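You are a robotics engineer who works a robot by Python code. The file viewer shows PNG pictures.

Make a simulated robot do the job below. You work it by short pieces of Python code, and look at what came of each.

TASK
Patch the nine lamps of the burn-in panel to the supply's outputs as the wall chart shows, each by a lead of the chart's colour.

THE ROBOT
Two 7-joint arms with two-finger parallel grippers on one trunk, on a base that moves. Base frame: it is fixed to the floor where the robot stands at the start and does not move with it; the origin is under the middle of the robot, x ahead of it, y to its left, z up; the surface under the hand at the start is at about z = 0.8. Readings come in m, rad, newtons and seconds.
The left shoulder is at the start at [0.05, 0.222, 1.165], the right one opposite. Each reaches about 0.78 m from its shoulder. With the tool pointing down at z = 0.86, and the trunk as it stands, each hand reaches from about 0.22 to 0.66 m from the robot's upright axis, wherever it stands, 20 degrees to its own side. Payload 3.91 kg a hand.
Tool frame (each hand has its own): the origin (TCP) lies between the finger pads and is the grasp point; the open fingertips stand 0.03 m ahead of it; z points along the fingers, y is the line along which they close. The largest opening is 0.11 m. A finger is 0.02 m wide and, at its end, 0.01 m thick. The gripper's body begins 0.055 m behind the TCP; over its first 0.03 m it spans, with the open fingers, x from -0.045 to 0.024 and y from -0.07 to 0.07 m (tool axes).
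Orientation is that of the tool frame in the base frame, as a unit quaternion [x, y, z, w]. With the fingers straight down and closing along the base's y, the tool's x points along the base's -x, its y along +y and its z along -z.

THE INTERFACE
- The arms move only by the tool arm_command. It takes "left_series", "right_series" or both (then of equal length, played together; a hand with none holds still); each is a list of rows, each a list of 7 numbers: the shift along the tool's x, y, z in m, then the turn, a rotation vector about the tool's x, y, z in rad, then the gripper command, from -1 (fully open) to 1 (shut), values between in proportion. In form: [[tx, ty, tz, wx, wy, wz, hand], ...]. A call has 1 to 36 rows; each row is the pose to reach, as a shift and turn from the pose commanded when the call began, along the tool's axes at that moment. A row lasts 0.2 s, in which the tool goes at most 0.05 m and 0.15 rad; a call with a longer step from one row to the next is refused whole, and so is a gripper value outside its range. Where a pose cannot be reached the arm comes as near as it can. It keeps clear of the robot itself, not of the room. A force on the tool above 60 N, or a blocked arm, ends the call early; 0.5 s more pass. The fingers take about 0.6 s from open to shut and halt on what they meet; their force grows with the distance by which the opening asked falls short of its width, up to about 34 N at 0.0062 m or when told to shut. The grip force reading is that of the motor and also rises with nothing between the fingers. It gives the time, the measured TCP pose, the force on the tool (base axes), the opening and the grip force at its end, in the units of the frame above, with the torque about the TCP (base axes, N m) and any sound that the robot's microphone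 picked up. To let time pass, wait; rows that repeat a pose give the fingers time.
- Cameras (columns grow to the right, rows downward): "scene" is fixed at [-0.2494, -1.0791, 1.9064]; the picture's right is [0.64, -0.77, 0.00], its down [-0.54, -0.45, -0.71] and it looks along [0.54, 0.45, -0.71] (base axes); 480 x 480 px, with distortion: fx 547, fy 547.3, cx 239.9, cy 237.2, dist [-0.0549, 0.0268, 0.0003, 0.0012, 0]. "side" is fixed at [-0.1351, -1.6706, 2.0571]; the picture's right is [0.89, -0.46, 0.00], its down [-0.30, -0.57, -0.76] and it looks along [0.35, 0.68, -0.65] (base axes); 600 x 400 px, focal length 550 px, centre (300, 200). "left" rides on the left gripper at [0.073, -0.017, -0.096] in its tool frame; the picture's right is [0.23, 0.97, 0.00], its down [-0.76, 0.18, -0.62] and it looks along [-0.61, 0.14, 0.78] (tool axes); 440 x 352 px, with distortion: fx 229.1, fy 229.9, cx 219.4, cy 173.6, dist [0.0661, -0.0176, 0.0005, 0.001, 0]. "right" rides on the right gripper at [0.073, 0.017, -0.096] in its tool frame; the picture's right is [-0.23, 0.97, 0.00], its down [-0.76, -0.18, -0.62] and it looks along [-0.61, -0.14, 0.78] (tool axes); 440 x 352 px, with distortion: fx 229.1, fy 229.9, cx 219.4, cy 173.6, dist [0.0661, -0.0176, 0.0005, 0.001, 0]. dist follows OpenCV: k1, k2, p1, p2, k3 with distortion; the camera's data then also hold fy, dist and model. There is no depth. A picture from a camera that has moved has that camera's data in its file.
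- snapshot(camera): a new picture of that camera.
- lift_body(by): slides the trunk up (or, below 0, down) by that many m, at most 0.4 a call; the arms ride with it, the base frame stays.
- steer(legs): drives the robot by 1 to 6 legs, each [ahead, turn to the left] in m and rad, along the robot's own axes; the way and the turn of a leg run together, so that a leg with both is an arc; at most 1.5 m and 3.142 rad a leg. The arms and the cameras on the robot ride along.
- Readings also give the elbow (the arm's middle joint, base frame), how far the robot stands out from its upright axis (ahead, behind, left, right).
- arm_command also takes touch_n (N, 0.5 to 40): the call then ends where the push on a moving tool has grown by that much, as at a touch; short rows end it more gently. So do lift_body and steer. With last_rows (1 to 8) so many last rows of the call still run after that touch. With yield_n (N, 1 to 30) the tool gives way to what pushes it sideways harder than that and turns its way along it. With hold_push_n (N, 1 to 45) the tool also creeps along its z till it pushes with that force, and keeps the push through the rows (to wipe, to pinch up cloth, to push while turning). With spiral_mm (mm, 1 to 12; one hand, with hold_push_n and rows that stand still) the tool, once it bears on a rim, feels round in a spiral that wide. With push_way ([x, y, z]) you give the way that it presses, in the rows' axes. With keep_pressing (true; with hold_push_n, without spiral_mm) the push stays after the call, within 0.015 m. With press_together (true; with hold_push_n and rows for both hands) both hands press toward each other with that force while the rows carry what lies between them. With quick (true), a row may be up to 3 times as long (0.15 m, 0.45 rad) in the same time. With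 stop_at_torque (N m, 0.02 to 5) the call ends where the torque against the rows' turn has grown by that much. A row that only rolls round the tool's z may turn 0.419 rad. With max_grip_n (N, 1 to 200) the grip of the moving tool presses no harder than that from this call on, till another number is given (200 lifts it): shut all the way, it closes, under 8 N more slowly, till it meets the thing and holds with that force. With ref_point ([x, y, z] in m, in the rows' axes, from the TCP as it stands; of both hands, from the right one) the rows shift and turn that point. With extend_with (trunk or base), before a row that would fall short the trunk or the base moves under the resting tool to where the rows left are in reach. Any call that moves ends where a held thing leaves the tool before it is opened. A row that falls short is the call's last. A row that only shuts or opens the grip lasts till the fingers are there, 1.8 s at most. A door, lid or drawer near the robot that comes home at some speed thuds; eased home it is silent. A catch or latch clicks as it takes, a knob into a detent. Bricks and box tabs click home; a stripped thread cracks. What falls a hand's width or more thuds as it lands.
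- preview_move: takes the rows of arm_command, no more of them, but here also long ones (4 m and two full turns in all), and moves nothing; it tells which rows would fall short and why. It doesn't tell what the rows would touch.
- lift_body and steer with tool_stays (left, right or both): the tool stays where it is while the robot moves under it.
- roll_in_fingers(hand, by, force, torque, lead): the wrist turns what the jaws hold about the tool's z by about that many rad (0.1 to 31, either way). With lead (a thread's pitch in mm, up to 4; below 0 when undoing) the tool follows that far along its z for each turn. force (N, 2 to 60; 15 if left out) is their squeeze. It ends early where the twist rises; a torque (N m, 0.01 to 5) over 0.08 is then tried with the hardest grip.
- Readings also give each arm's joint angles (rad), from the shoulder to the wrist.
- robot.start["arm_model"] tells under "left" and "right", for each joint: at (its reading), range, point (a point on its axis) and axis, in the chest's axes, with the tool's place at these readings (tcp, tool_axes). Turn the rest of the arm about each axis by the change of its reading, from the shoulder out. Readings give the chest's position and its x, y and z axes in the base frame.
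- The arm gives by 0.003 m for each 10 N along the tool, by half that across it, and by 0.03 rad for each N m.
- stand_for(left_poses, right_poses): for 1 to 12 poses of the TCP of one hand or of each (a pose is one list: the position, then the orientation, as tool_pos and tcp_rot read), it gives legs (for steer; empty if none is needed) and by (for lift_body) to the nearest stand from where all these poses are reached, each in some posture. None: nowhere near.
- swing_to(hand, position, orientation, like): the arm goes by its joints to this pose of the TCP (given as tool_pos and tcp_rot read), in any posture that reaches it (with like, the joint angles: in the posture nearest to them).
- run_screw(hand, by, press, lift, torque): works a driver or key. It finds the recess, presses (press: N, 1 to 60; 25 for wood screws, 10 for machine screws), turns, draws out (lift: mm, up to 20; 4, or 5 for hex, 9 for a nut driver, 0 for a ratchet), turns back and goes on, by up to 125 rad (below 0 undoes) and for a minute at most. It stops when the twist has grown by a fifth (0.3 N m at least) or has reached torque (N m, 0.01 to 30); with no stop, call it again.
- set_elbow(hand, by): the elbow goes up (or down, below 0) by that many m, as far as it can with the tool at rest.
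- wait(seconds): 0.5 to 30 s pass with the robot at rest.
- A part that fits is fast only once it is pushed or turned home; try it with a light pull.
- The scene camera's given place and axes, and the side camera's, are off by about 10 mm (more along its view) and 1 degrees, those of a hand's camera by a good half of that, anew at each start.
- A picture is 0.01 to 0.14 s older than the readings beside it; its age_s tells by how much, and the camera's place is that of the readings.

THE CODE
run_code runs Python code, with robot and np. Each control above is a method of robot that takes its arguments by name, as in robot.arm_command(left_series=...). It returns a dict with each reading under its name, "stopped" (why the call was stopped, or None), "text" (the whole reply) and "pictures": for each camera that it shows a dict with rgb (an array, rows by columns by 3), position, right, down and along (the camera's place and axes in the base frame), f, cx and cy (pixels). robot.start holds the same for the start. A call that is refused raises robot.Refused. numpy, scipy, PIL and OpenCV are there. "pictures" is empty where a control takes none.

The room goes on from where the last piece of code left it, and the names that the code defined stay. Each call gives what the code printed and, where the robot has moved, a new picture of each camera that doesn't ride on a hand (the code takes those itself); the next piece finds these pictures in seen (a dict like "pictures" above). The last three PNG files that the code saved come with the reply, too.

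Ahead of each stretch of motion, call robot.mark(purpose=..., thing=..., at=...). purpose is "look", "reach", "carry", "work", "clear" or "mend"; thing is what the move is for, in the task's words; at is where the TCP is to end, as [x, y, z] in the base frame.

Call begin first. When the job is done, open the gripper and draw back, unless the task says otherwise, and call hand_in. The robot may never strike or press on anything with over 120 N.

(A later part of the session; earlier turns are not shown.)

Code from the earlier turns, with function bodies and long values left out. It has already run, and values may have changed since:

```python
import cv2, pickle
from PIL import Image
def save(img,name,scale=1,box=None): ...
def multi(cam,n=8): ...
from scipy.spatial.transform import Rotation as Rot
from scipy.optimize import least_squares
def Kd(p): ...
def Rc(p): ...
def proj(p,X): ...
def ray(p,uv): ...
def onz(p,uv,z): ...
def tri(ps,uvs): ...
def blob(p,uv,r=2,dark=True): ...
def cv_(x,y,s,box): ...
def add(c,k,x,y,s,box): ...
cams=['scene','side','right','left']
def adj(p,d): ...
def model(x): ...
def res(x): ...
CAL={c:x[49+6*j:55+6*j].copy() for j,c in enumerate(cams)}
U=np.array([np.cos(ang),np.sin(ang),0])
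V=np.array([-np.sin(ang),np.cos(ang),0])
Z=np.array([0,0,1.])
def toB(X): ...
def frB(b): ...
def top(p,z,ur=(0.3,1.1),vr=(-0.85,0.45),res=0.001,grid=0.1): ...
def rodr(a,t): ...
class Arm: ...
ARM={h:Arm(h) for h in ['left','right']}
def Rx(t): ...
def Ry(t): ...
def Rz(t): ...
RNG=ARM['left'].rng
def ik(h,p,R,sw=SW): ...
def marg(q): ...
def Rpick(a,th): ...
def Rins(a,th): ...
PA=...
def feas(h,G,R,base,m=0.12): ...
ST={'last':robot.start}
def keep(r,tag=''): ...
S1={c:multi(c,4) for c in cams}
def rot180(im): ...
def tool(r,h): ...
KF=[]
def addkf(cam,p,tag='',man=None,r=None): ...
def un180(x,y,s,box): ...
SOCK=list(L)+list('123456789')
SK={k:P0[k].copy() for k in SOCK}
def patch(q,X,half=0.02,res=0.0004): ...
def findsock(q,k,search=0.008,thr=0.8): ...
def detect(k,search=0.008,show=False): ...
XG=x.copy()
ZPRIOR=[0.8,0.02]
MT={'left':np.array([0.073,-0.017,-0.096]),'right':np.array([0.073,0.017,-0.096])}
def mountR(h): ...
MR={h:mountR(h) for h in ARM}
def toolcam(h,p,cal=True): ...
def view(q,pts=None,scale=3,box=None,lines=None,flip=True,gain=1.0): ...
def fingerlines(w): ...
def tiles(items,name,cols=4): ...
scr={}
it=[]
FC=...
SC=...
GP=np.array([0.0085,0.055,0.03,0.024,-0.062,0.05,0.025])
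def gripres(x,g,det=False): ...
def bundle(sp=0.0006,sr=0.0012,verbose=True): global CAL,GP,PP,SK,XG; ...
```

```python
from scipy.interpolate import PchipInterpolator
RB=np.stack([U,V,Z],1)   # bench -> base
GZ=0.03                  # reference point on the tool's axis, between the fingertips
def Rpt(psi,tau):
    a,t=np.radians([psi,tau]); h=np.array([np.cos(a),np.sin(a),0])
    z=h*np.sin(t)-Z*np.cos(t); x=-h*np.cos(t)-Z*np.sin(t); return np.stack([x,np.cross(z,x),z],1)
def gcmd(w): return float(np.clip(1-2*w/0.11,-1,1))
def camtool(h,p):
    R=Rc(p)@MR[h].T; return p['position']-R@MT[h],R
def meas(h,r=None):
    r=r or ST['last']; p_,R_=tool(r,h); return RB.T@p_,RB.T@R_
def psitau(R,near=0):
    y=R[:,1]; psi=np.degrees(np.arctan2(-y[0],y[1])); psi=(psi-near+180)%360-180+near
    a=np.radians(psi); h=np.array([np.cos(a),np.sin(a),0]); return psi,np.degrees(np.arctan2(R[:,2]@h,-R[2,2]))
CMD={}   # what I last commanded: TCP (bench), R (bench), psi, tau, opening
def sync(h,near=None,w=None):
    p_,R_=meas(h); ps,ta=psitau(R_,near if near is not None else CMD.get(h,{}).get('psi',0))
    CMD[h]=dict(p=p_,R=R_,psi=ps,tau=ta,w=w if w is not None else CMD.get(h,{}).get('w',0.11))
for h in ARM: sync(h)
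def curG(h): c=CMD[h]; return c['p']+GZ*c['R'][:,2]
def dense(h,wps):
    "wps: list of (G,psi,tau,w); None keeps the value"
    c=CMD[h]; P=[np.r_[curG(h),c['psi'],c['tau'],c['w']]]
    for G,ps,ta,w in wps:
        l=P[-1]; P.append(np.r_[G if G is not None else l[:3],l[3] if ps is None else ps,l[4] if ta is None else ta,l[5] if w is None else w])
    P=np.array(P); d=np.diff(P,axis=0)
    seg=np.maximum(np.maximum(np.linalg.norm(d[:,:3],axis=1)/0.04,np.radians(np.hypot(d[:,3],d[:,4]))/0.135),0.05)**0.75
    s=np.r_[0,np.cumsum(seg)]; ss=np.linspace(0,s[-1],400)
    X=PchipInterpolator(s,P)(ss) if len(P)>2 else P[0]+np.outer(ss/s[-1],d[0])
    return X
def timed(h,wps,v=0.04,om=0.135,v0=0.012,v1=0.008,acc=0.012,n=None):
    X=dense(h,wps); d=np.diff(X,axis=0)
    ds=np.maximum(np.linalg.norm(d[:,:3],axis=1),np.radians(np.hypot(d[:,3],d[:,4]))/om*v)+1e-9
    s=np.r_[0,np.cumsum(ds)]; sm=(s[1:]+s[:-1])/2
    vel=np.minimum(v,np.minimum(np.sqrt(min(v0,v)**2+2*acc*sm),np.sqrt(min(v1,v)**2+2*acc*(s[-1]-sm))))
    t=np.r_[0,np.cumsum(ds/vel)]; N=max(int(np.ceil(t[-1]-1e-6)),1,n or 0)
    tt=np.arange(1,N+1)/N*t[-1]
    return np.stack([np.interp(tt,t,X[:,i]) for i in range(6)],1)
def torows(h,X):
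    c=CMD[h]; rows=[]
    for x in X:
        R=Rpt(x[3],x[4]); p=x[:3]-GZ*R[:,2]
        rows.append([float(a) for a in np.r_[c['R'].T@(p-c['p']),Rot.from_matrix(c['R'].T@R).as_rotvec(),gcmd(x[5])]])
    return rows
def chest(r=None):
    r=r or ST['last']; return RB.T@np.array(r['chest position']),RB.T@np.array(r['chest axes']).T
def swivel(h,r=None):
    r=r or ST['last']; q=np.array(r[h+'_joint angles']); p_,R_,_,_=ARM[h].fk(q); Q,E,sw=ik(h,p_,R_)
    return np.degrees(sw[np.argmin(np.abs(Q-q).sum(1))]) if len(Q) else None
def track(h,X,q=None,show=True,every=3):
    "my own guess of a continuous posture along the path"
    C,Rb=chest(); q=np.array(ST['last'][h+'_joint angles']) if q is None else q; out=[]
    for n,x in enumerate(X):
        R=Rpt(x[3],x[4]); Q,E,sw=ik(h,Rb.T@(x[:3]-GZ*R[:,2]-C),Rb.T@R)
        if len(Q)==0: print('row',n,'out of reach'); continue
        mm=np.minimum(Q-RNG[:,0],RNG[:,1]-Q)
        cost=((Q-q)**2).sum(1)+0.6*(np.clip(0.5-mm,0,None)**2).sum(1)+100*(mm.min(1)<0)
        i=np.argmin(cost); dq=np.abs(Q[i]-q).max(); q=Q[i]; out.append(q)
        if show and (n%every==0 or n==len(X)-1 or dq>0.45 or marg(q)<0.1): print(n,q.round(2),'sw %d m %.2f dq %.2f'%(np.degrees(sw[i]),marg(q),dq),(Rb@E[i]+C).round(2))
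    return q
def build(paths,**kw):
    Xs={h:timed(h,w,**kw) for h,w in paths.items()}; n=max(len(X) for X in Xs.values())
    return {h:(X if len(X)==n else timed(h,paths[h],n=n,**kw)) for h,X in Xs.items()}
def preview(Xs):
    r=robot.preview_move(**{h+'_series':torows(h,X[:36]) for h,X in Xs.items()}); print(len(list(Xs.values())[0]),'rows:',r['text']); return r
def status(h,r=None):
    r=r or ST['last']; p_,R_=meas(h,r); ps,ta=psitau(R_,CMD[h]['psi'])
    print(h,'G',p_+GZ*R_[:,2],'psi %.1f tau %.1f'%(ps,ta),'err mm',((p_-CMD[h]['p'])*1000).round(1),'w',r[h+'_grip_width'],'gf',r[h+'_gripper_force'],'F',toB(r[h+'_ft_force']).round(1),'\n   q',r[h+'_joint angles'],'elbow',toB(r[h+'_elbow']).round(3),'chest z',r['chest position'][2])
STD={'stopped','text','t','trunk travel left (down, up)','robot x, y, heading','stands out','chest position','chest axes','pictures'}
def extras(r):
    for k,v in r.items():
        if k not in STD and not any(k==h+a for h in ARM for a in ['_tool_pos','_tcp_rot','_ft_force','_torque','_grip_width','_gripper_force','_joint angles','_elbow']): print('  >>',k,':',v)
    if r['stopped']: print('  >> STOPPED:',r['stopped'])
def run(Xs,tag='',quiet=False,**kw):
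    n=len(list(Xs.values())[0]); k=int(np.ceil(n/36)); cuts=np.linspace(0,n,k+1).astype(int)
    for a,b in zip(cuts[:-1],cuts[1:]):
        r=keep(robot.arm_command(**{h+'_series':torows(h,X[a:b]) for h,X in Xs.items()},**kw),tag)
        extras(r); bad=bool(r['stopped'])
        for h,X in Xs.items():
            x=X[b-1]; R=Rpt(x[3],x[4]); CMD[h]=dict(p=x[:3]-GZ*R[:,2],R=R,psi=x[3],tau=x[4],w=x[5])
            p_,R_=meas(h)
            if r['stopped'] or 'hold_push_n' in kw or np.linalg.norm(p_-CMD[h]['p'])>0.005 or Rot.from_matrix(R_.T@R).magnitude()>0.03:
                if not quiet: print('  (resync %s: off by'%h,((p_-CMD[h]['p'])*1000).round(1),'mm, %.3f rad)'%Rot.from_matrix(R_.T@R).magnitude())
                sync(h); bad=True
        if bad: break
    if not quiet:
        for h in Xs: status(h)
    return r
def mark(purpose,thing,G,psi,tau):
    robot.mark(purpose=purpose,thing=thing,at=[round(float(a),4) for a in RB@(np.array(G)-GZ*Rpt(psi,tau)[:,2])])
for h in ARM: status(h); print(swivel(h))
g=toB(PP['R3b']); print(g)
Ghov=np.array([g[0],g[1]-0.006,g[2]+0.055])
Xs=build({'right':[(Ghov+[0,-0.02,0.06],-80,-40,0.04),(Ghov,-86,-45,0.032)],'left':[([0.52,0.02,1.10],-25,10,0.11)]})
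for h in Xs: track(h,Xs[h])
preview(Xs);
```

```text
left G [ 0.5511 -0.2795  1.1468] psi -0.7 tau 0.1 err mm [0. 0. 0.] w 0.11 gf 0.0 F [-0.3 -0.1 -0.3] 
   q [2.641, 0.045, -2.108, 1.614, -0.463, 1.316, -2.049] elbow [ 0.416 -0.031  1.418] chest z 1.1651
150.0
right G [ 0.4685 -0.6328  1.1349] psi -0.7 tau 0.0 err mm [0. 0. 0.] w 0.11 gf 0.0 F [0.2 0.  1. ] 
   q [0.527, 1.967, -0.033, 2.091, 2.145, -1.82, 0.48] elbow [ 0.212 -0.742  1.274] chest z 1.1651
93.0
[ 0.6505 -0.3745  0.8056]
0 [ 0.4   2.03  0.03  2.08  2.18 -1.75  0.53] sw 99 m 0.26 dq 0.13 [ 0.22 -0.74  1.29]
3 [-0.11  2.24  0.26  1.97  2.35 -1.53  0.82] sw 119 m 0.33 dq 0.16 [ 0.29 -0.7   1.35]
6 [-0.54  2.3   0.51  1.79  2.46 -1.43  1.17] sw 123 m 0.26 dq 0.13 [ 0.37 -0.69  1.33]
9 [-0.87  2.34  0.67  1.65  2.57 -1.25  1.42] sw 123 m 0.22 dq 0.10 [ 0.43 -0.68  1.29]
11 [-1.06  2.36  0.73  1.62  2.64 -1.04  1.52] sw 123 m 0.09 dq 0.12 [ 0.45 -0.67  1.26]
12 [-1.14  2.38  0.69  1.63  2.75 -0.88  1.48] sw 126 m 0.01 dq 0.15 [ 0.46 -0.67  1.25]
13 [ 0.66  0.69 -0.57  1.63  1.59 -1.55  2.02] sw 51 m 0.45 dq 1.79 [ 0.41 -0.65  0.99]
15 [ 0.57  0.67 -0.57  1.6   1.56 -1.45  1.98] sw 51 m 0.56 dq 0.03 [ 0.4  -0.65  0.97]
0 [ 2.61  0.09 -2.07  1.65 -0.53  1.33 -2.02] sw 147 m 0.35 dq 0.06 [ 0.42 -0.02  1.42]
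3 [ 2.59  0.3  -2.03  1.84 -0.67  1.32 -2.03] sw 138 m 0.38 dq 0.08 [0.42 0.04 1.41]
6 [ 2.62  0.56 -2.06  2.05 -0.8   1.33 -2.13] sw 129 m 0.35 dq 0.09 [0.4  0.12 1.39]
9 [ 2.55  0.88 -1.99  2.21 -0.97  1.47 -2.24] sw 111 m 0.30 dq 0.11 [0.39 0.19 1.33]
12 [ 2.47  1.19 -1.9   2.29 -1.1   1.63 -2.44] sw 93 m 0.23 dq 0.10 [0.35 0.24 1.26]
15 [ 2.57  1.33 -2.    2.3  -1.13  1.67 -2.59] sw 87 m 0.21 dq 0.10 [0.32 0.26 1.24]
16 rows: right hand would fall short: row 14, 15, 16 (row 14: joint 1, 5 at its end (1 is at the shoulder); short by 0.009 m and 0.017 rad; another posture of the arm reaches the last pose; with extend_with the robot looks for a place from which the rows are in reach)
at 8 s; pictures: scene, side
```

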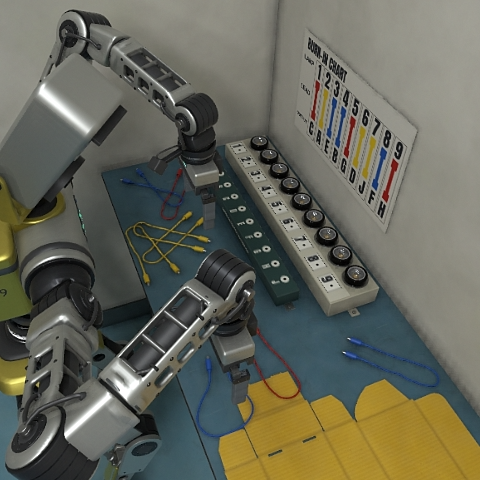

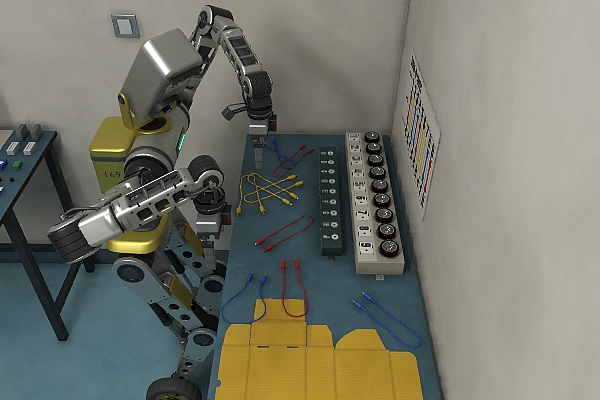

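```python
def trk(h,X,q,C=None,Rb=None):
    if C is None: C,Rb=chest()
    qs=[];Es=[]
    for x in X:
        R=Rpt(x[3],x[4]); Q,E,sw=ik(h,Rb.T@(x[:3]-GZ*R[:,2]-C),Rb.T@R)
        if len(Q)==0: return None,None
        mm=np.minimum(Q-RNG[:,0],RNG[:,1]-Q)
        cost=((Q-q)**2).sum(1)+0.3*(np.clip(0.4-mm,0,None)**2).sum(1)+100*(mm.min(1)<0)
        i=np.argmin(cost); q=Q[i]; qs.append(q); Es.append(Rb@E[i]+C)
    return np.array(qs),np.array(Es)
def fake(h,G,psi,tau,w=0.03):
    R=Rpt(psi,tau); CMD['_']=dict(p=np.array(G)-GZ*R[:,2],R=R,psi=psi,tau=tau,w=w); return '_'
def jpath(h,q0,q1,n=21):
    C,Rb=chest(); G=[];E=[];W=[];Cm=[];Rs=[]
    for t in np.linspace(0,1,n):
        p_,R_,pts,_=ARM[h].fk(q0+(q1-q0)*t); G.append(Rb@(p_+GZ*R_[:,2])+C); E.append(Rb@pts[3]+C); W.append(Rb@pts[5]+C); Cm.append(Rb@(p_+R_@MT[h])+C)
    return np.array(G),np.array(E),np.array(W),np.array(Cm)
def devline(G):
    d=G[-1]-G[0]; t=np.clip((G-G[0])@d/(d@d),0,1); return np.linalg.norm(G-G[0]-t[:,None]*d,axis=1).max()
def postures(h,G,psi,tau,after=None,sws=range(20,131,10),branch=None,q0=None):
    C,Rb=chest(); R=Rpt(psi,tau); Q,E,sw=ik(h,Rb.T@(np.array(G)-GZ*R[:,2]-C),Rb.T@R,np.radians(np.array(list(sws),float)))
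    q0=np.array(ST['last'][h+'_joint angles']) if q0 is None else q0; out={}
    X=timed(fake(h,G,psi,tau),after) if after else None
    for q,e,s in zip(Q,E,sw):
        b='n' if q[5]<0 else 'p'
        if marg(q)<0.05 or (branch and b!=branch): continue
        Gs,Es,Ws,Cm=jpath(h,q0,q); nm='%s%d%s'%(b,round(np.degrees(s)),'*' if q[1]>np.pi/2 else ''); out[nm]=q
        t='%-6s %s m %.2f E %s | swing dq %.1f dev %.2f zmin %.2f Ev %.2f'%(nm,q.round(2),marg(q),(Rb@e+C).round(2),np.abs(q-q0).max(),devline(Gs),min(Gs[:,2].min(),Cm[:,2].min()),Es[:,1].max())
        if after:
            qs,E2=trk(h,X,q)
            t+=' | far' if qs is None else ' | then m %.2f dq %.2f Ev %.2f Ez %.2f end %s'%(marg(qs).min(),np.abs(np.diff(np.r_[[q],qs],axis=0)).max(),E2[:,1].max(),E2[:,2].min(),qs[-1].round(1))
        print(t)
    return out
def SB(k): return toB(SK[k])
def dirv(a): return np.array([np.cos(np.radians(a)),np.sin(np.radians(a)),0])
g=toB(PP['R2a']); Ghov=g+[0,0,0.08]
aft=[(g,41,-45,None),(g+[0.02,0.01,0.07],35,-35,None),(SB('G')+[0,0,0.09],-10,45,None),(SB('G')+[0,0,0.02],-10,45,None)]
PO=postures('left',Ghov,41,-45,aft)
```

```text
n30    [ 0.65  0.15 -0.69  1.6   1.4  -1.91  1.83] m 0.09 E [0.45 0.01 0.94] | swing dq 3.9 dev 0.28 zmin 0.89 Ev 0.01 | then m 0.07 dq 0.13 Ev 0.11 Ez 0.93 end [ 1.   0.5 -1.4  1.8  0.4 -1.2  1.2]
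n40    [ 0.73  0.24 -0.83  1.6   1.52 -1.79  1.85] m 0.22 E [0.47 0.03 0.96] | swing dq 3.9 dev 0.27 zmin 0.89 Ev 0.03 | then m 0.14 dq 0.12 Ev 0.12 Ez 0.94 end [ 1.1  0.6 -1.5  1.8  0.4 -1.1  1.2]
n50    [ 0.84  0.32 -0.98  1.6   1.64 -1.66  1.85] m 0.35 E [0.48 0.05 0.98] | swing dq 3.9 dev 0.26 zmin 0.89 Ev 0.05 | then m 0.21 dq 0.12 Ev 0.12 Ez 0.96 end [ 1.1  0.6 -1.5  1.8  0.4 -1.1  1.3]
n60    [ 0.95  0.38 -1.15  1.6   1.76 -1.53  1.83] m 0.47 E [0.5  0.07 1.01] | swing dq 3.9 dev 0.24 zmin 0.89 Ev 0.07 | then m 0.32 dq 0.14 Ev 0.12 Ez 0.98 end [ 1.2  0.6 -1.7  1.8  0.5 -1.1  1.4]
n70    [ 1.08  0.42 -1.32  1.6   1.89 -1.41  1.8 ] m 0.60 E [0.51 0.08 1.04] | swing dq 3.8 dev 0.24 zmin 0.89 Ev 0.08 | then m 0.43 dq 0.15 Ev 0.12 Ez 1.00 end [ 1.4  0.5 -1.8  1.8  0.5 -1.   1.5]
n80    [ 1.21  0.44 -1.5   1.6   2.02 -1.29  1.75] m 0.71 E [0.52 0.08 1.07] | swing dq 3.8 dev 0.23 zmin 0.89 Ev 0.08 | then m 0.57 dq 0.17 Ev 0.11 Ez 1.04 end [ 1.5  0.5 -2.   1.8  0.5 -1.   1.6]
n90    [ 1.35  0.44 -1.68  1.6   2.16 -1.18  1.68] m 0.71 E [0.53 0.08 1.1 ] | swing dq 3.7 dev 0.23 zmin 0.89 Ev 0.08 | then m 0.32 dq 0.21 Ev 0.08 Ez 1.06 end [ 1.7  0.4 -2.2  1.8  0.5 -0.9  1.8]
n100   [ 1.48  0.41 -1.86  1.6   2.31 -1.08  1.6 ] m 0.55 E [0.54 0.07 1.13] | swing dq 3.6 dev 0.23 zmin 0.88 Ev 0.07 | then m 0.27 dq 0.23 Ev 0.07 Ez 1.09 end [ 1.7  0.4 -2.3  1.8  0.6 -0.8  1.9]
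n110   [ 1.6   0.37 -2.03  1.6   2.49 -1.    1.49] m 0.37 E [0.55 0.06 1.17] | swing dq 3.5 dev 0.22 zmin 0.88 Ev 0.06 | then m 0.14 dq 0.26 Ev 0.06 Ez 1.12 end [ 1.7  0.3 -2.3  1.8  0.6 -0.8  1.9]
n120   [ 1.72  0.3  -2.19  1.6   2.68 -0.93  1.36] m 0.18 E [0.55 0.05 1.2 ] | swing dq 3.4 dev 0.22 zmin 0.88 Ev 0.05 | then m 0.02 dq 0.31 Ev 0.05 Ez 1.14 end [ 1.8  0.3 -2.4  1.8  0.6 -0.8  2. ]
p30    [ 0.65  0.15 -0.69  1.6  -1.74  1.91 -1.31] m 0.09 E [0.45 0.01 0.94] | swing dq 2.0 dev 0.06 zmin 0.89 Ev 0.01 | then m 0.07 dq 0.13 Ev 0.12 Ez 0.93 end [ 1.   0.5 -1.4  1.8 -2.7  1.2 -1.9]
p40    [ 0.73  0.24 -0.83  1.6  -1.62  1.79 -1.29] m 0.22 E [0.47 0.03 0.96] | swing dq 1.9 dev 0.05 zmin 0.89 Ev 0.03 | then m 0.13 dq 0.12 Ev 0.12 Ez 0.94 end [ 1.1  0.6 -1.5  1.8 -2.7  1.1 -1.9]
p50    [ 0.84  0.32 -0.98  1.6  -1.5   1.66 -1.3 ] m 0.35 E [0.48 0.05 0.98] | swing dq 1.8 dev 0.04 zmin 0.89 Ev 0.05 | then m 0.14 dq 0.12 Ev 0.12 Ez 0.96 end [ 1.1  0.6 -1.5  1.8 -2.7  1.1 -1.9]
p60    [ 0.95  0.38 -1.15  1.6  -1.38  1.53 -1.31] m 0.47 E [0.5  0.07 1.01] | swing dq 1.7 dev 0.03 zmin 0.89 Ev 0.07 | then m 0.17 dq 0.14 Ev 0.12 Ez 0.98 end [ 1.2  0.6 -1.7  1.8 -2.7  1.1 -1.8]
p70    [ 1.08  0.42 -1.32  1.6  -1.26  1.41 -1.34] m 0.60 E [0.51 0.08 1.04] | swing dq 1.6 dev 0.02 zmin 0.89 Ev 0.08 | then m 0.21 dq 0.15 Ev 0.12 Ez 1.00 end [ 1.4  0.5 -1.8  1.8 -2.7  1.  -1.7]
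p80    [ 1.21  0.44 -1.5   1.6  -1.13  1.29 -1.39] m 0.71 E [0.52 0.08 1.07] | swing dq 1.4 dev 0.02 zmin 0.89 Ev 0.08 | then m 0.24 dq 0.17 Ev 0.11 Ez 1.04 end [ 1.5  0.5 -2.   1.8 -2.6  1.  -1.5]
p90    [ 1.35  0.44 -1.68  1.6  -0.98  1.18 -1.46] m 0.82 E [0.53 0.08 1.1 ] | swing dq 1.3 dev 0.02 zmin 0.89 Ev 0.08 | then m 0.27 dq 0.21 Ev 0.08 Ez 1.06 end [ 1.7  0.4 -2.2  1.8 -2.6  0.9 -1.3]
p100   [ 1.48  0.41 -1.86  1.6  -0.83  1.08 -1.55] m 0.71 E [0.54 0.07 1.13] | swing dq 1.2 dev 0.02 zmin 0.89 Ev 0.07 | then m 0.27 dq 0.23 Ev 0.07 Ez 1.09 end [ 1.7  0.4 -2.3  1.8 -2.6  0.8 -1.3]
p110   [ 1.6   0.37 -2.03  1.6  -0.65  1.   -1.65] m 0.54 E [0.55 0.06 1.17] | swing dq 1.0 dev 0.03 zmin 0.89 Ev 0.06 | then m 0.14 dq 0.26 Ev 0.06 Ez 1.12 end [ 1.7  0.3 -2.3  1.8 -2.6  0.8 -1.2]
p120   [ 1.72  0.3  -2.19  1.6  -0.46  0.93 -1.79] m 0.37 E [0.55 0.05 1.2 ] | swing dq 0.9 dev 0.03 zmin 0.89 Ev 0.05 | then m 0.02 dq 0.31 Ev 0.05 Ez 1.14 end [ 1.8  0.3 -2.4  1.8 -2.6  0.8 -1.2]
p130   [ 1.81  0.22 -2.34  1.6  -0.25  0.89 -1.94] m 0.23 E [0.55 0.02 1.22] | swing dq 0.8 dev 0.02 zmin 0.89 Ev 0.02 | then m 0.01 dq 0.31 Ev 0.05 Ez 1.17 end [ 1.8  0.3 -2.4  1.8 -2.6  0.8 -1.2]
at 8 s; pictures: none, as the robot has not moved
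```

```python
def swing(h,G,psi,tau,like,tag=''):
    R=Rpt(psi,tau); p=np.array(G)-GZ*R[:,2]
    r=keep(robot.swing_to(hand=h,position=[float(a) for a in RB@p],orientation=[float(a) for a in Rot.from_matrix(RB@R).as_quat()],like=[float(a) for a in like]),tag)
    CMD[h]=dict(p=p,R=R,psi=psi,tau=tau,w=CMD[h]['w']); extras(r)
    if r['stopped']: sync(h)
    status(h); return r
def look(h,tag='',kf=True,n=4):
    p=multi(h,n); pt,Rt=camtool(h,p); c=CMD[h]
    print('cam-derived TCP minus commanded (mm)',((RB.T@pt-c['p'])*1000).round(1),'rot (mrad)',(Rot.from_matrix(RB.T@Rt@c['R'].T).as_rotvec()*1000).round(1))
    if kf:
        k=addkf(h,p,tag,None,ST['last']); k['cmd']=dict(c); detect(k,0.006,True)
    return p
g=toB(PP['R2a']); Ghov=g+[0.004,0.003,0.08]
mark('reach','red lead for lamp 5',g,41,-45)
r=swing('left',Ghov,41,-45,PO['p80'],'hover R2a')
print(r['text'])
p=look('left','hovR2a'); q=adj(p,CAL['left'])
save(view(q,scale=2.5,flip=False),'a.png')
save(top(q,0.8056,(g[0]-0.05,g[0]+0.07),(g[1]-0.07,g[1]+0.05),0.00012,0.02),'b.png')
```

```text
left G [ 0.5398 -0.2755  0.8853] psi 41.1 tau -45.0 err mm [ 0.8  0.3 -0.3] w 0.11 gf 0.1 F [ 0.2 -0.2 -0.1] 
   q [1.201, 0.442, -1.478, 1.592, -1.136, 1.314, -1.396] elbow [0.526 0.084 1.065] chest z 1.164
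t: 11.6
left_tool_pos: [0.3658, -0.4934, 0.9065]
left_tcp_rot: [-0.103, 0.918, -0.043, -0.38]
left_ft_force: [0.1, -0.3, -0.1]
left_torque: [-0.03, 0.04, -0.01]
left_grip_width: 0.11
left_gripper_force: 0.1
left_joint angles: [1.201, 0.442, -1.478, 1.592, -1.136, 1.314, -1.396]
left_elbow: [0.5033, -0.1751, 1.065]
right_tool_pos: [0.1138, -0.7791, 1.165]
right_tcp_rot: [0.25, 0.968, 0.0, 0.0]
right_ft_force: [-0.6, -0.1, 0.7]
right_torque: [0.02, 0.0, 0.01]
right_grip_width: 0.11
right_gripper_force: 0.1
right_joint angles: [0.525, 1.962, -0.026, 2.089, 2.145, -1.827, 0.482]
right_elbow: [-0.1623, -0.7567, 1.2701]
trunk travel left (down, up): [-0.407, 0.075]
robot x, y, heading: [0.0692, -0.3179, -0.506]
stands out: [0.504, 0.293, 0.393, 0.569]
chest position: [0.0696, -0.3159, 1.164]
chest axes: [[0.8749, -0.4843, 0.0001], [0.4843, 0.8749, 0.0], [-0.0001, 0.0001, 1.0]]
cam-derived TCP minus commanded (mm) [ 0.8  0.7 -0.6] rot (mrad) [ 2.  -2.9  2.8]
at 12 s; pictures: scene, side, a.png, b.png
```

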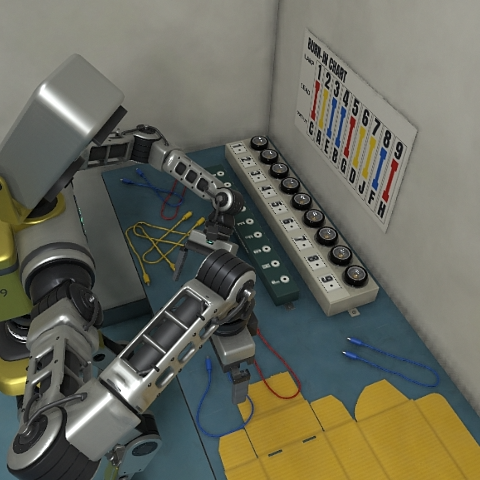

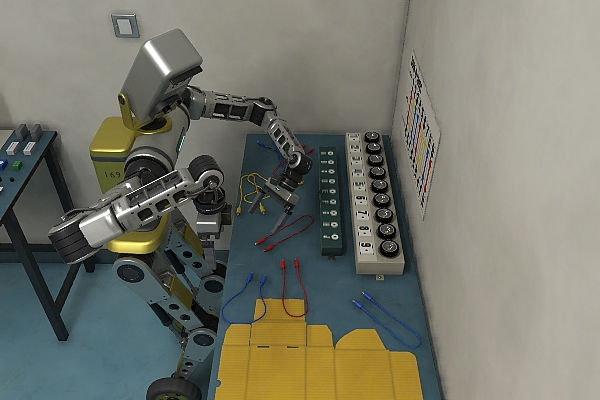

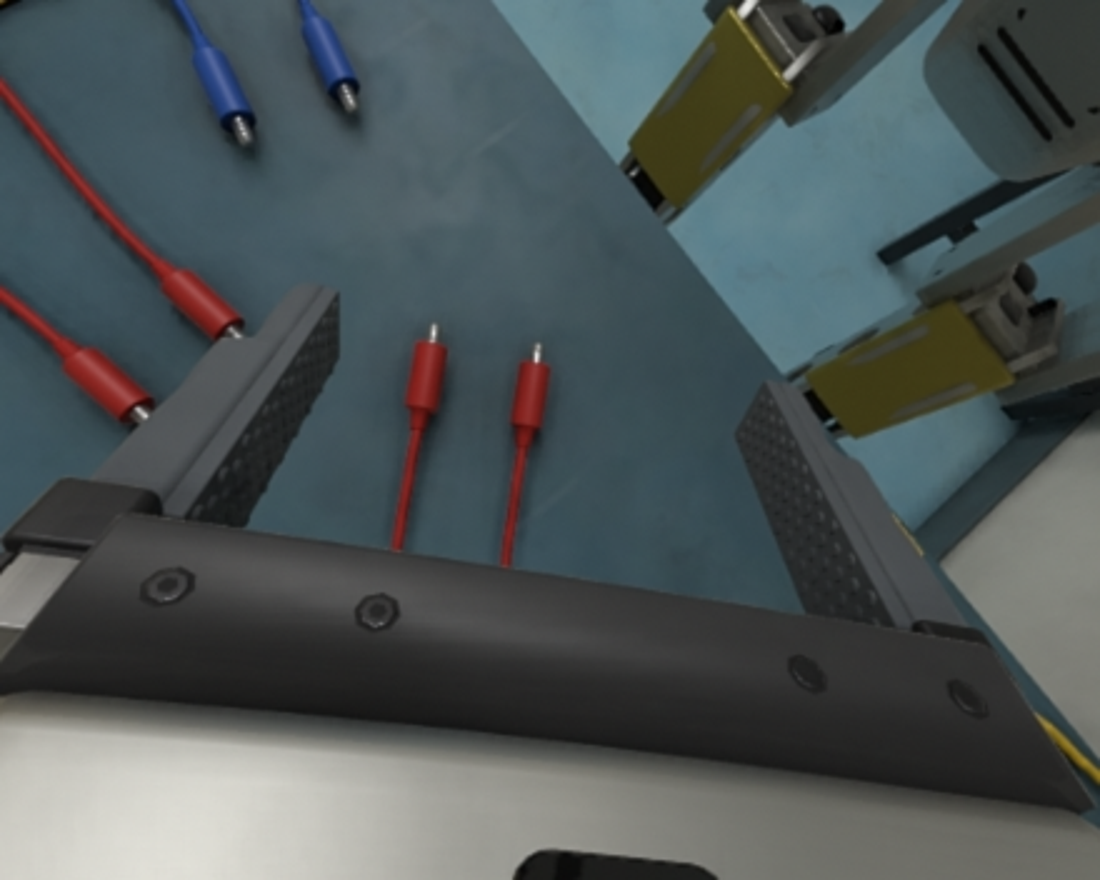

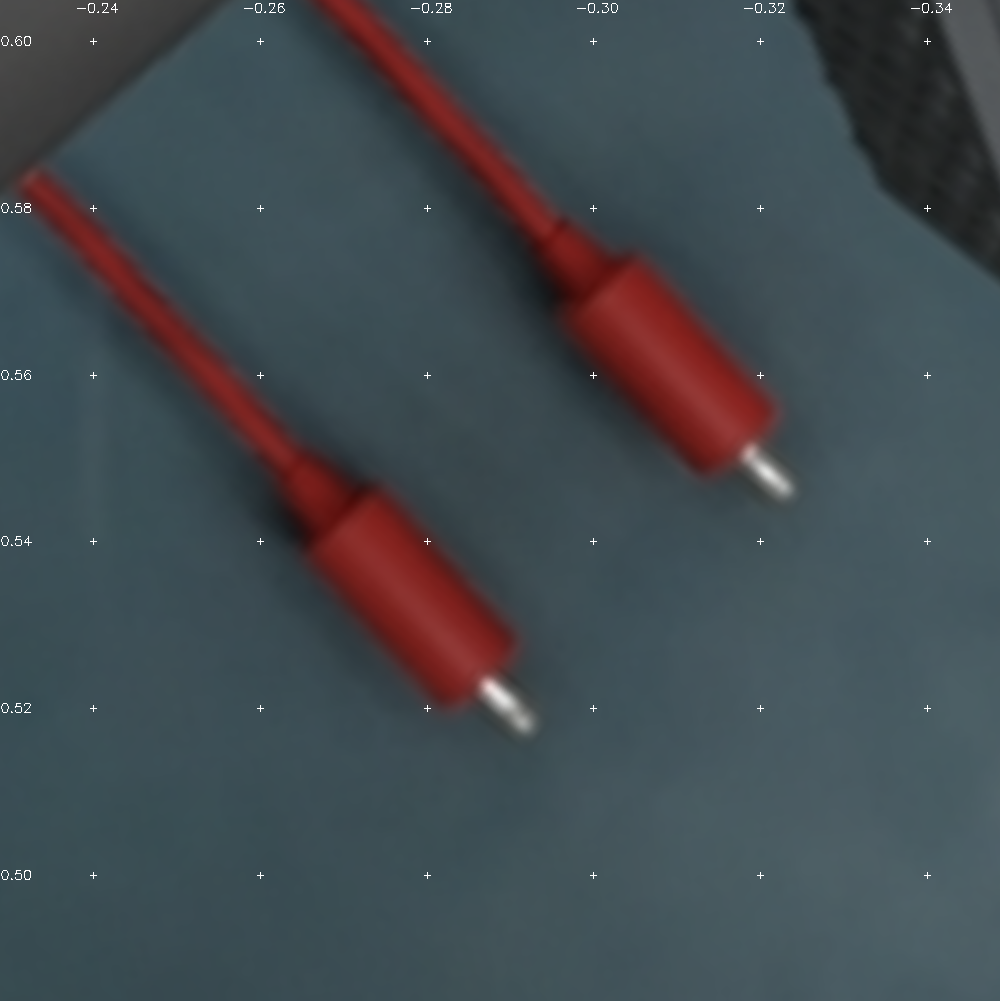

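```python
PD=dict(r=0.00625,l=0.026,pin=0.0095)
def colness(rgb,col):
    a=rgb.astype(np.float32); R,G_,B=a[...,0],a[...,1],a[...,2]; s=a.sum(2)+30
    if col=='R': return np.clip(((R-G_)/s-0.0)/0.38,0,1)
    if col=='Y': return np.clip((((R+G_)/2-B)/s+0.02)/0.30,0,1)
    if col=='B': return np.clip(((B-G_)/s-0.05)/0.17,0,1)
def ring(c,ax,r,n=28):
    a=np.cross(ax,[0.3,0.5,0.81]); a/=np.linalg.norm(a); b=np.cross(ax,a); t=np.linspace(0,2*np.pi,n+1)[:,None]
    return c+r*(a*np.cos(t)+b*np.sin(t))
def parts(c,ax,r=None,l=None):
    r=r or PD['r']; l=l or PD['l']
    return [np.r_[ring(c+ax*l/2,ax,r),ring(c-ax*l/2,ax,r)],np.r_[ring(c-ax*l/2,ax,0.004),ring(c-ax*(l/2+0.008),ax,0.003)],np.r_[ring(c-ax*l/2,ax,0.002),ring(c-ax*(l/2+0.02),ax,0.002)]]
def pinpart(c,ax): return np.r_[ring(c+ax*PD['l']/2,ax,0.0027),ring(c+ax*(PD['l']/2+PD['pin']),ax,0.0027)]
def rend(q,polys,box,ss=8):
    m=np.zeros(((box[3]-box[1])*ss,(box[2]-box[0])*ss),np.uint8)
    for P in polys:
        uv=((proj(q,P)-box[:2]+.5)*ss-.5).astype(np.float32); hull=cv2.convexHull(uv)[:,0]
        cv2.fillConvexPoly(m,np.round(hull*16).astype(np.int32),255,cv2.LINE_8,4)
    return cv2.resize(m.astype(np.float32)/255,(box[2]-box[0],box[3]-box[1]),interpolation=cv2.INTER_AREA)
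def fitshape(q,col,posefn,x0,steps,occl=None,blur=0.8,pad=0.004,free=False):
    x=np.array(x0,float); steps=np.array(steps,float); Cn=colness(q['rgb'],col); H_,W_=Cn.shape
    for it in range(14):
        c,ax=posefn(x)[:2]; uv=proj(q,np.r_[ring(c+ax*0.022,ax,0.012),ring(c-ax*0.022,ax,0.012)])
        box=np.r_[np.floor(uv.min(0)),np.ceil(uv.max(0))].astype(int); box=np.clip(box,0,[W_,H_,W_,H_])
        I=Cn[box[1]:box[3],box[0]:box[2]]
        Wt=rend(q,[np.r_[ring(c+ax*0.019,ax,PD['r']+pad),ring(c-ax*0.018,ax,PD['r']+pad)]],box)
        if occl is not None: Wt=Wt*(1-cv2.dilate(rend(q,occl,box),np.ones((3,3))))
        f=lambda y:cv2.GaussianBlur(rend(q,parts(*posefn(y)),box),(0,0),blur)
        e=((f(x)-I)*Wt).ravel()
        J=np.stack([((f(x+d)-f(x-d))*Wt).ravel()/2 for d in np.diag(steps)],1)
        dx=-np.linalg.solve(J.T@J+1e-3*np.eye(len(x)),J.T@e); x+=np.clip(dx,-5,5)*steps
        if np.abs(dx).max()<0.03: break
    return x,np.sqrt((e**2).sum()/max((Wt**2).sum(),1))
def fitplug(q,col,g,a,z=None,dims=False,occl=None):
    z=ZP if z is None else z
    fn=(lambda x:(frB([x[0],x[1],z]),RB@dirv(x[2]),x[3],x[4])) if dims else (lambda x:(frB([x[0],x[1],z]),RB@dirv(x[2])))
    x,e=fitshape(q,col,fn,[g[0],g[1],a]+([PD['r'],PD['l']] if dims else []),[0.0004,0.0004,1.5]+([0.0003,0.0005] if dims else []),occl)
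    return np.array([x[0],x[1],z]),x[2],e,x[3:]
def outline(c,ax): return [ring(c+ax*PD['l']/2,ax,PD['r']),ring(c-ax*PD['l']/2,ax,PD['r']),np.array([c-ax*0.021,c+ax*(PD['l']/2+PD['pin'])]),ring(c+ax*(PD['l']/2+PD['pin']),ax,0.0027)]
def zoom(q,X,half=32,scale=6,lines=None,pts=None,flip=False,gain=1.3):
    uv=np.round(proj(q,X)[0]).astype(int); return view(q,pts,scale,(uv[0]-half,uv[1]-half,uv[0]+half,uv[1]+half),lines,flip,gain)
ZP=0.8056; it=[]
for k in ['R2a','R2b','R3a','R3b','B2a','B2b']:
    g_,a_,e_,d_=fitplug(q,k[0],toB(PP[k]),PA[k],dims=True); print(k,g_,round(a_,1),round(e_,3),d_,toB(PP[k]))
    KF[-1]['man'][k]=proj(q,frB(g_))[0]
    it.append(zoom(q,frB(g_),lines=outline(frB(g_),RB@dirv(a_))))
tiles(it,'a.png',3)
bundle()
```

```text
R2a [ 0.5338 -0.2777  0.8056] -137.8 0.049 [0.0061 0.0251] [ 0.535  -0.2788  0.8056]
R2b [ 0.5614 -0.3087  0.8056] -137.4 0.044 [0.0062 0.0249] [ 0.563  -0.3099  0.8056]
R3a [ 0.6085 -0.379   0.8056] 97.7 0.11 [0.0062 0.0215] [ 0.609  -0.3794  0.8056]
R3b [ 0.6497 -0.3734  0.8056] 97.7 0.126 [0.0061 0.0224] [ 0.6505 -0.3745  0.8056]
B2a [ 0.5114 -0.4311  0.8056] 75.9 0.157 [0.006  0.0193] [ 0.5123 -0.4309  0.8056]
B2b [ 0.5518 -0.4415  0.8056] 76.3 0.159 [0.0061 0.0201] [ 0.553  -0.4416  0.8056]
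scene start 34 rms 0.2 worst Y2a 0.78 
side start 37 rms 0.22 worst B1a 0.98 
right start 32 rms 0.28 worst B1a 1.41 [ 0.3 -0.2  0.2  0.5  0.4  0.3]
left start 12 rms 0.56 worst B1a 2.22 [-0.1  0.  -0.3 -0.2 -0.9 -0.1]
left stand 26 rms 0.19 worst R1b 0.83 [ 0.3 -0.1 -0.1  0.3  0.5  0.1]
right stand 7 rms 0.25 worst B3b 0.45 [-0.1  0.1 -0.  -0.3  0.  -0. ]
left hovR2a 6 rms 0.22 worst R2b 0.51 [-0.4 -0.1  0.1 -0.  -0.3  0.1]
left [-0.1  0.3  0.1 -0.4  0.2  0.1  0.3  0.2] [ 0.1  0.3 -0.3  0.2 -0.1 -0.4 -0.2 -0.5]
right [ 0.  -0.1  0.3 -0.1 -0.4 -0.2  0.1  0.3] [-0.3  0.5  0.2  0.1 -0.  -0.3]
E [ 0.7692 -0.0638  0.8374] 5 [ 0.8616 -0.0635  0.8522] pitch 0.05608 0.07414 ang -0.4908 -0.4907 zt 0.7985
sd [0.0018 0.0012 0.0007 0.0014 0.0001 0.0014 0.0009 0.0015 0.0002 0.0013 0.0018]
[[ 0.0023 -0.0028  0.0165 -0.0151  0.0259 -0.0135]
 [ 0.0023 -0.0008  0.0087 -0.0057  0.0024 -0.0014]
 [-0.0058 -0.0034  0.0136  0.0016  0.002  -0.0037]
 [-0.0002 -0.0025 -0.0072 -0.001  -0.0063 -0.0009]] [ 0.0096  0.0553  0.0299  0.0229 -0.0635  0.0455  0.025 ]
at 12 s; pictures: a.png
```

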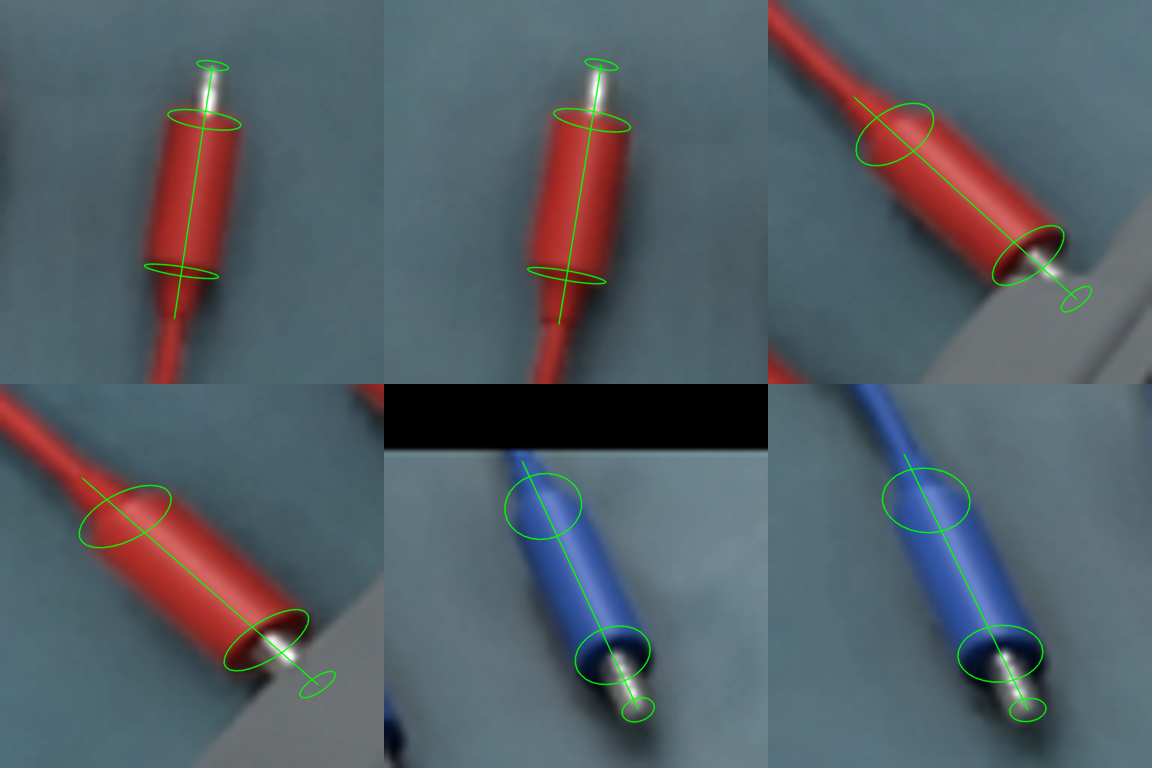

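```python
PD.update(r=0.0062,l=0.0255); ZP=0.8062; ZTAB=0.8000
q=adj(p,CAL['left']); gP,aP,e_,_=fitplug(q,'R',toB(PP['R2a']),-138); print(gP,aP,e_)
def graspG(gP,aP,th,clear=0.0005):
    t=np.radians(th); G=np.array(gP)+dirv(aP)*(0.009-0.01*np.sin(t)); G[2]=ZTAB+clear+0.01*np.cos(t); return G
G=graspG(gP,aP,45); psi=aP+180
Xs=build({'left':[(G+[0,0,0.03],psi,-45,None),(G+[0,0,0.004],psi,-45,None)]},v=0.018,v1=0.004,acc=0.004); Xs['left'][:,5]=0.032
preview(Xs)
run(Xs,'down R2a')
X=np.array([np.r_[G+[0,0,0.004-0.0007*(i+1)],psi,-45,0.032] for i in range(11)])
r=run({'left':X},'touch',touch_n=3); print(r['text'])
p=look('left','touchR2a',kf=False); print('cam G',RB.T@(camtool('left',p)[0]+GZ*camtool('left',p)[1][:,2]))
q=adj(p,CAL['left']); save(zoom(q,frB(gP),60,7,outline(frB(gP),RB@dirv(aP))),'a.png')
```

```text
[ 0.534  -0.2776  0.8062] -137.81924411532455 0.053083107
6 rows: every row is in reach
  >> left joints allow a turn about the tool's z of : [1.396, -5.236]
left G [ 0.5342 -0.2795  0.8109] psi 42.2 tau -45.0 err mm [ 1.7 -0.7 -0.7] w 0.0326 gf 0.0 F [0.1 0.9 0. ] 
   q [1.075, 0.403, -1.532, 1.484, -1.215, 1.23, -1.499] elbow [0.511 0.07  1.032] chest z 1.164
  >> left joints allow a turn about the tool's z of : [1.396, -5.236]
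  >> stopped in row 10 (left hand) : the force on the tool changed by as much as was asked; the commanded pose now lies on the row's line, as far along as the tool got
  >> STOPPED: stopped in row 10 (left hand): the force on the tool changed by as much as was asked; the commanded pose now lies on the row's line, as far along as the tool got
  (resync left: off by [0.4 0.8 3.4] mm, 0.002 rad)
left G [ 0.5329 -0.2782  0.8073] psi 42.3 tau -45.0 err mm [0. 0. 0.] w 0.0324 gf 0.0 F [ 0.1 -0.3  0.3] 
   q [1.066, 0.403, -1.536, 1.478, -1.22, 1.225, -1.508] elbow [0.513 0.071 1.031] chest z 1.164
t: 15.6
left_tool_pos: [0.3584, -0.4921, 0.8285]
left_tcp_rot: [-0.113, 0.917, -0.046, -0.38]
left_ft_force: [-0.1, -0.3, 0.3]
left_torque: [0.02, 0.01, 0.0]
left_grip_width: 0.0324
left_gripper_force: 0.0
left_joint angles: [1.066, 0.403, -1.536, 1.478, -1.22, 1.225, -1.508]
left_elbow: [0.4855, -0.1799, 1.0311]
right_tool_pos: [0.1118, -0.7799, 1.1651]
right_tcp_rot: [0.25, 0.968, 0.0, 0.0]
right_ft_force: [0.1, 0.3, -0.3]
right_torque: [-0.01, 0.0, -0.01]
right_grip_width: 0.11
right_gripper_force: 0.0
right_joint angles: [0.525, 1.962, -0.026, 2.089, 2.143, -1.826, 0.482]
right_elbow: [-0.1623, -0.7567, 1.2701]
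left joints allow a turn about the tool's z of: [1.396, -5.236]
trunk travel left (down, up): [-0.406, 0.076]
robot x, y, heading: [0.0692, -0.3179, -0.506]
stands out: [0.496, 0.293, 0.382, 0.569]
chest position: [0.0696, -0.3159, 1.164]
chest axes: [[0.8749, -0.4843, 0.0001], [0.4843, 0.8749, 0.0], [-0.0001, 0.0, 1.0]]
stopped in row 10 (left hand): the force on the tool changed by as much as was asked; the commanded pose now lies on the row's line, as far along as the tool got
cam-derived TCP minus commanded (mm) [-1.1 -0.6 -0.3] rot (mrad) [ 2.  -0.2  1.4]
cam G [ 0.5318 -0.2787  0.807 ]
at 16 s; pictures: scene, side, a.png
```

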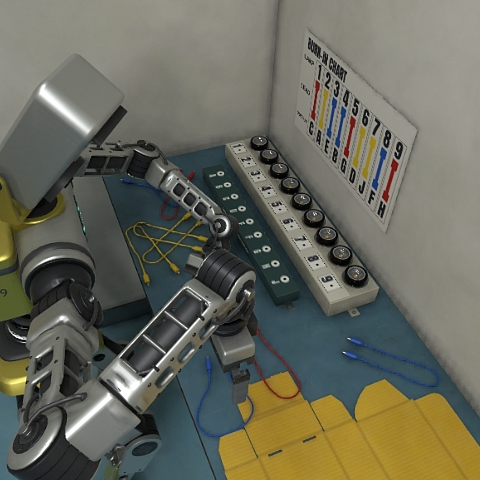

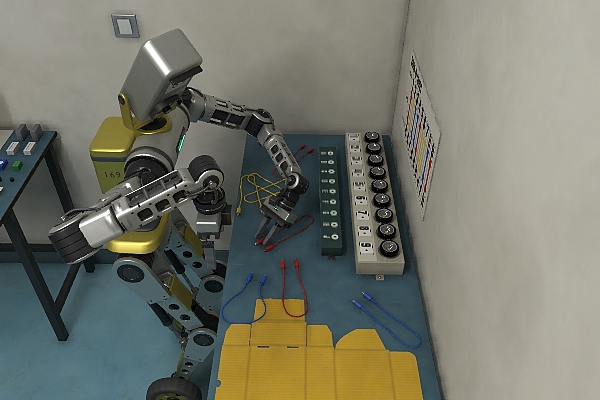

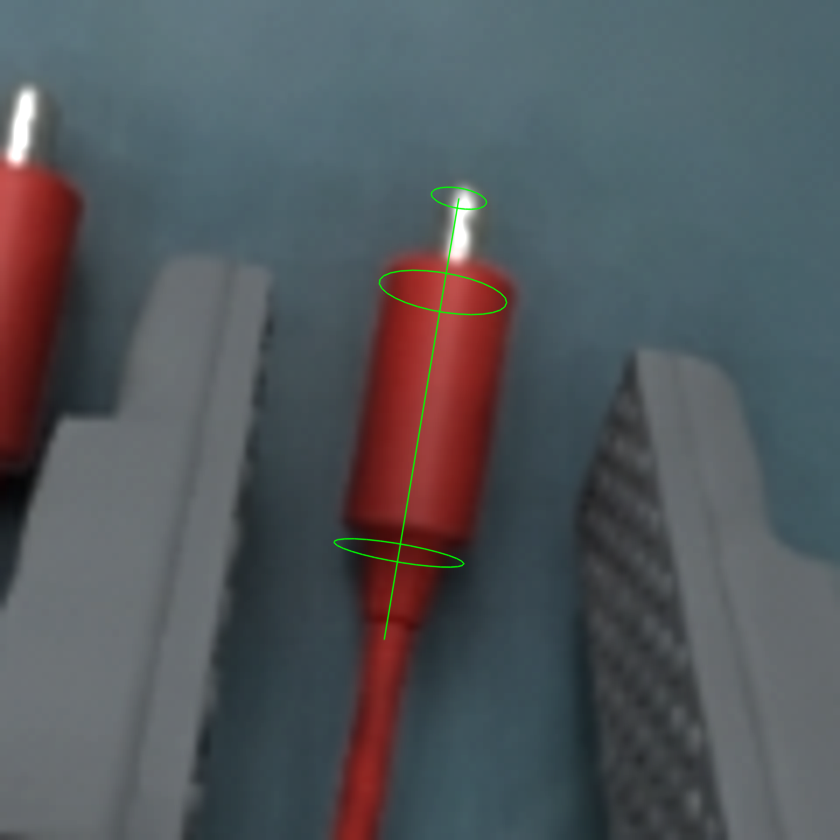

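```python
def setcmd(h,G,psi,tau,w=None):
    R=Rpt(psi,tau); CMD[h]=dict(p=np.array(G)-GZ*R[:,2],R=R,psi=psi,tau=tau,w=CMD[h]['w'] if w is None else w)
def camcmd(h,p,c=None,cal=True):
    c=c or CMD[h]; q=dict(p); R=RB@c['R']; q['position']=RB@c['p']+R@MT[h]; q['right'],q['down'],q['along']=(R@MR[h]).T
    return adj(q,CAL[h]) if cal else q
setcmd('left',[G[0],G[1],0.8072],psi,-45)
print('by cmd: hover',fitplug(camcmd('left',KF[-1]['p'],KF[-1]['cmd']),'R',gP,aP)[:3],' low',fitplug(camcmd('left',p),'R',gP,aP)[:3])
print('by cam: low',fitplug(adj(p,CAL['left']),'R',gP,aP)[:3])
Gg=np.array([G[0],G[1],0.8076])
X=np.array([np.r_[Gg,psi,-45,0.0]]*3)
r=run({'left':X},'grip')
p=look('left',kf=False)
def fingerocc(w):
    return [np.array([[x_,s*y_,z_] for x_ in(-0.01,0.01) for y_ in(w/2+0.0003,w/2+0.011) for z_ in(-0.02,0.03)]) for s in(1,-1)]
def axt(th,yaw=0):
    t=np.radians(th); return np.array([np.sin(t)*np.cos(np.radians(yaw)),np.sin(np.radians(yaw)),np.cos(t)*np.cos(np.radians(yaw))])
def nt(th): t=np.radians(th); return np.array([np.cos(t),0,-np.sin(t)])
GT=np.array([0,0,GZ]); HELD={}
def inhand(h,p,col,th,n,s0=-0.002,store=True):
    "plug centre in the tool frame: s along its axis, y across, n given by the bench's height"
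    qt=toolcam(h,p); fn=lambda x:(GT+axt(th)*x[0]+np.array([0,x[1],0])+nt(th)*n,axt(th,x[2]))
    x,e=fitshape(qt,col,fn,[s0,0,0],[0.0003,0.0003,1.0],fingerocc(0.0124)); c,ax=fn(x)
    print('in hand: s %.1f y %.1f mm yaw %.1f  err %.3f  n %.1f'%(x[0]*1e3,x[1]*1e3,x[2],e,n*1e3))
    if store: HELD[h]=dict(s=x[0],y=x[1],yaw=x[2],n=n,th=th,col=col,c=c,ax=ax)
    return zoom(qt,c+ax*0.004,45,7,outline(c,ax))
save(inhand('left',p,'R',45,ZP-Gg[2]),'a.png')
```

```text
by cmd: hover (array([ 0.5327, -0.2785,  0.8062]), np.float64(-137.96866061361055), np.float32(0.052058622))  low (array([ 0.5331, -0.2784,  0.8062]), np.float64(-137.9616748805654), np.float32(0.08102838))
by cam: low (array([ 0.5324, -0.2782,  0.8062]), np.float64(-137.78880402144753), np.float32(0.08239086))
  >> left_mean force : [0.14, -0.11, -0.14]
  >> right_mean force : [0.03, -0.25, 0.13]
  >> left joints allow a turn about the tool's z of : [1.396, -5.236]
left G [ 0.5324 -0.2783  0.8089] psi 42.3 tau -45.0 err mm [-0.1  0.6  1.3] w 0.0115 gf 34.2 F [ 0.4 -0.7  0.6] 
   q [1.068, 0.403, -1.534, 1.48, -1.22, 1.225, -1.504] elbow [0.511 0.074 1.029] chest z 1.164
cam-derived TCP minus commanded (mm) [-1.2  0.2  0.2] rot (mrad) [2.2 0.4 1.8]
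in hand: s -0.6 y -0.1 mm yaw -0.7  err 0.147  n -1.4
at 17 s; pictures: scene, side, a.png
```

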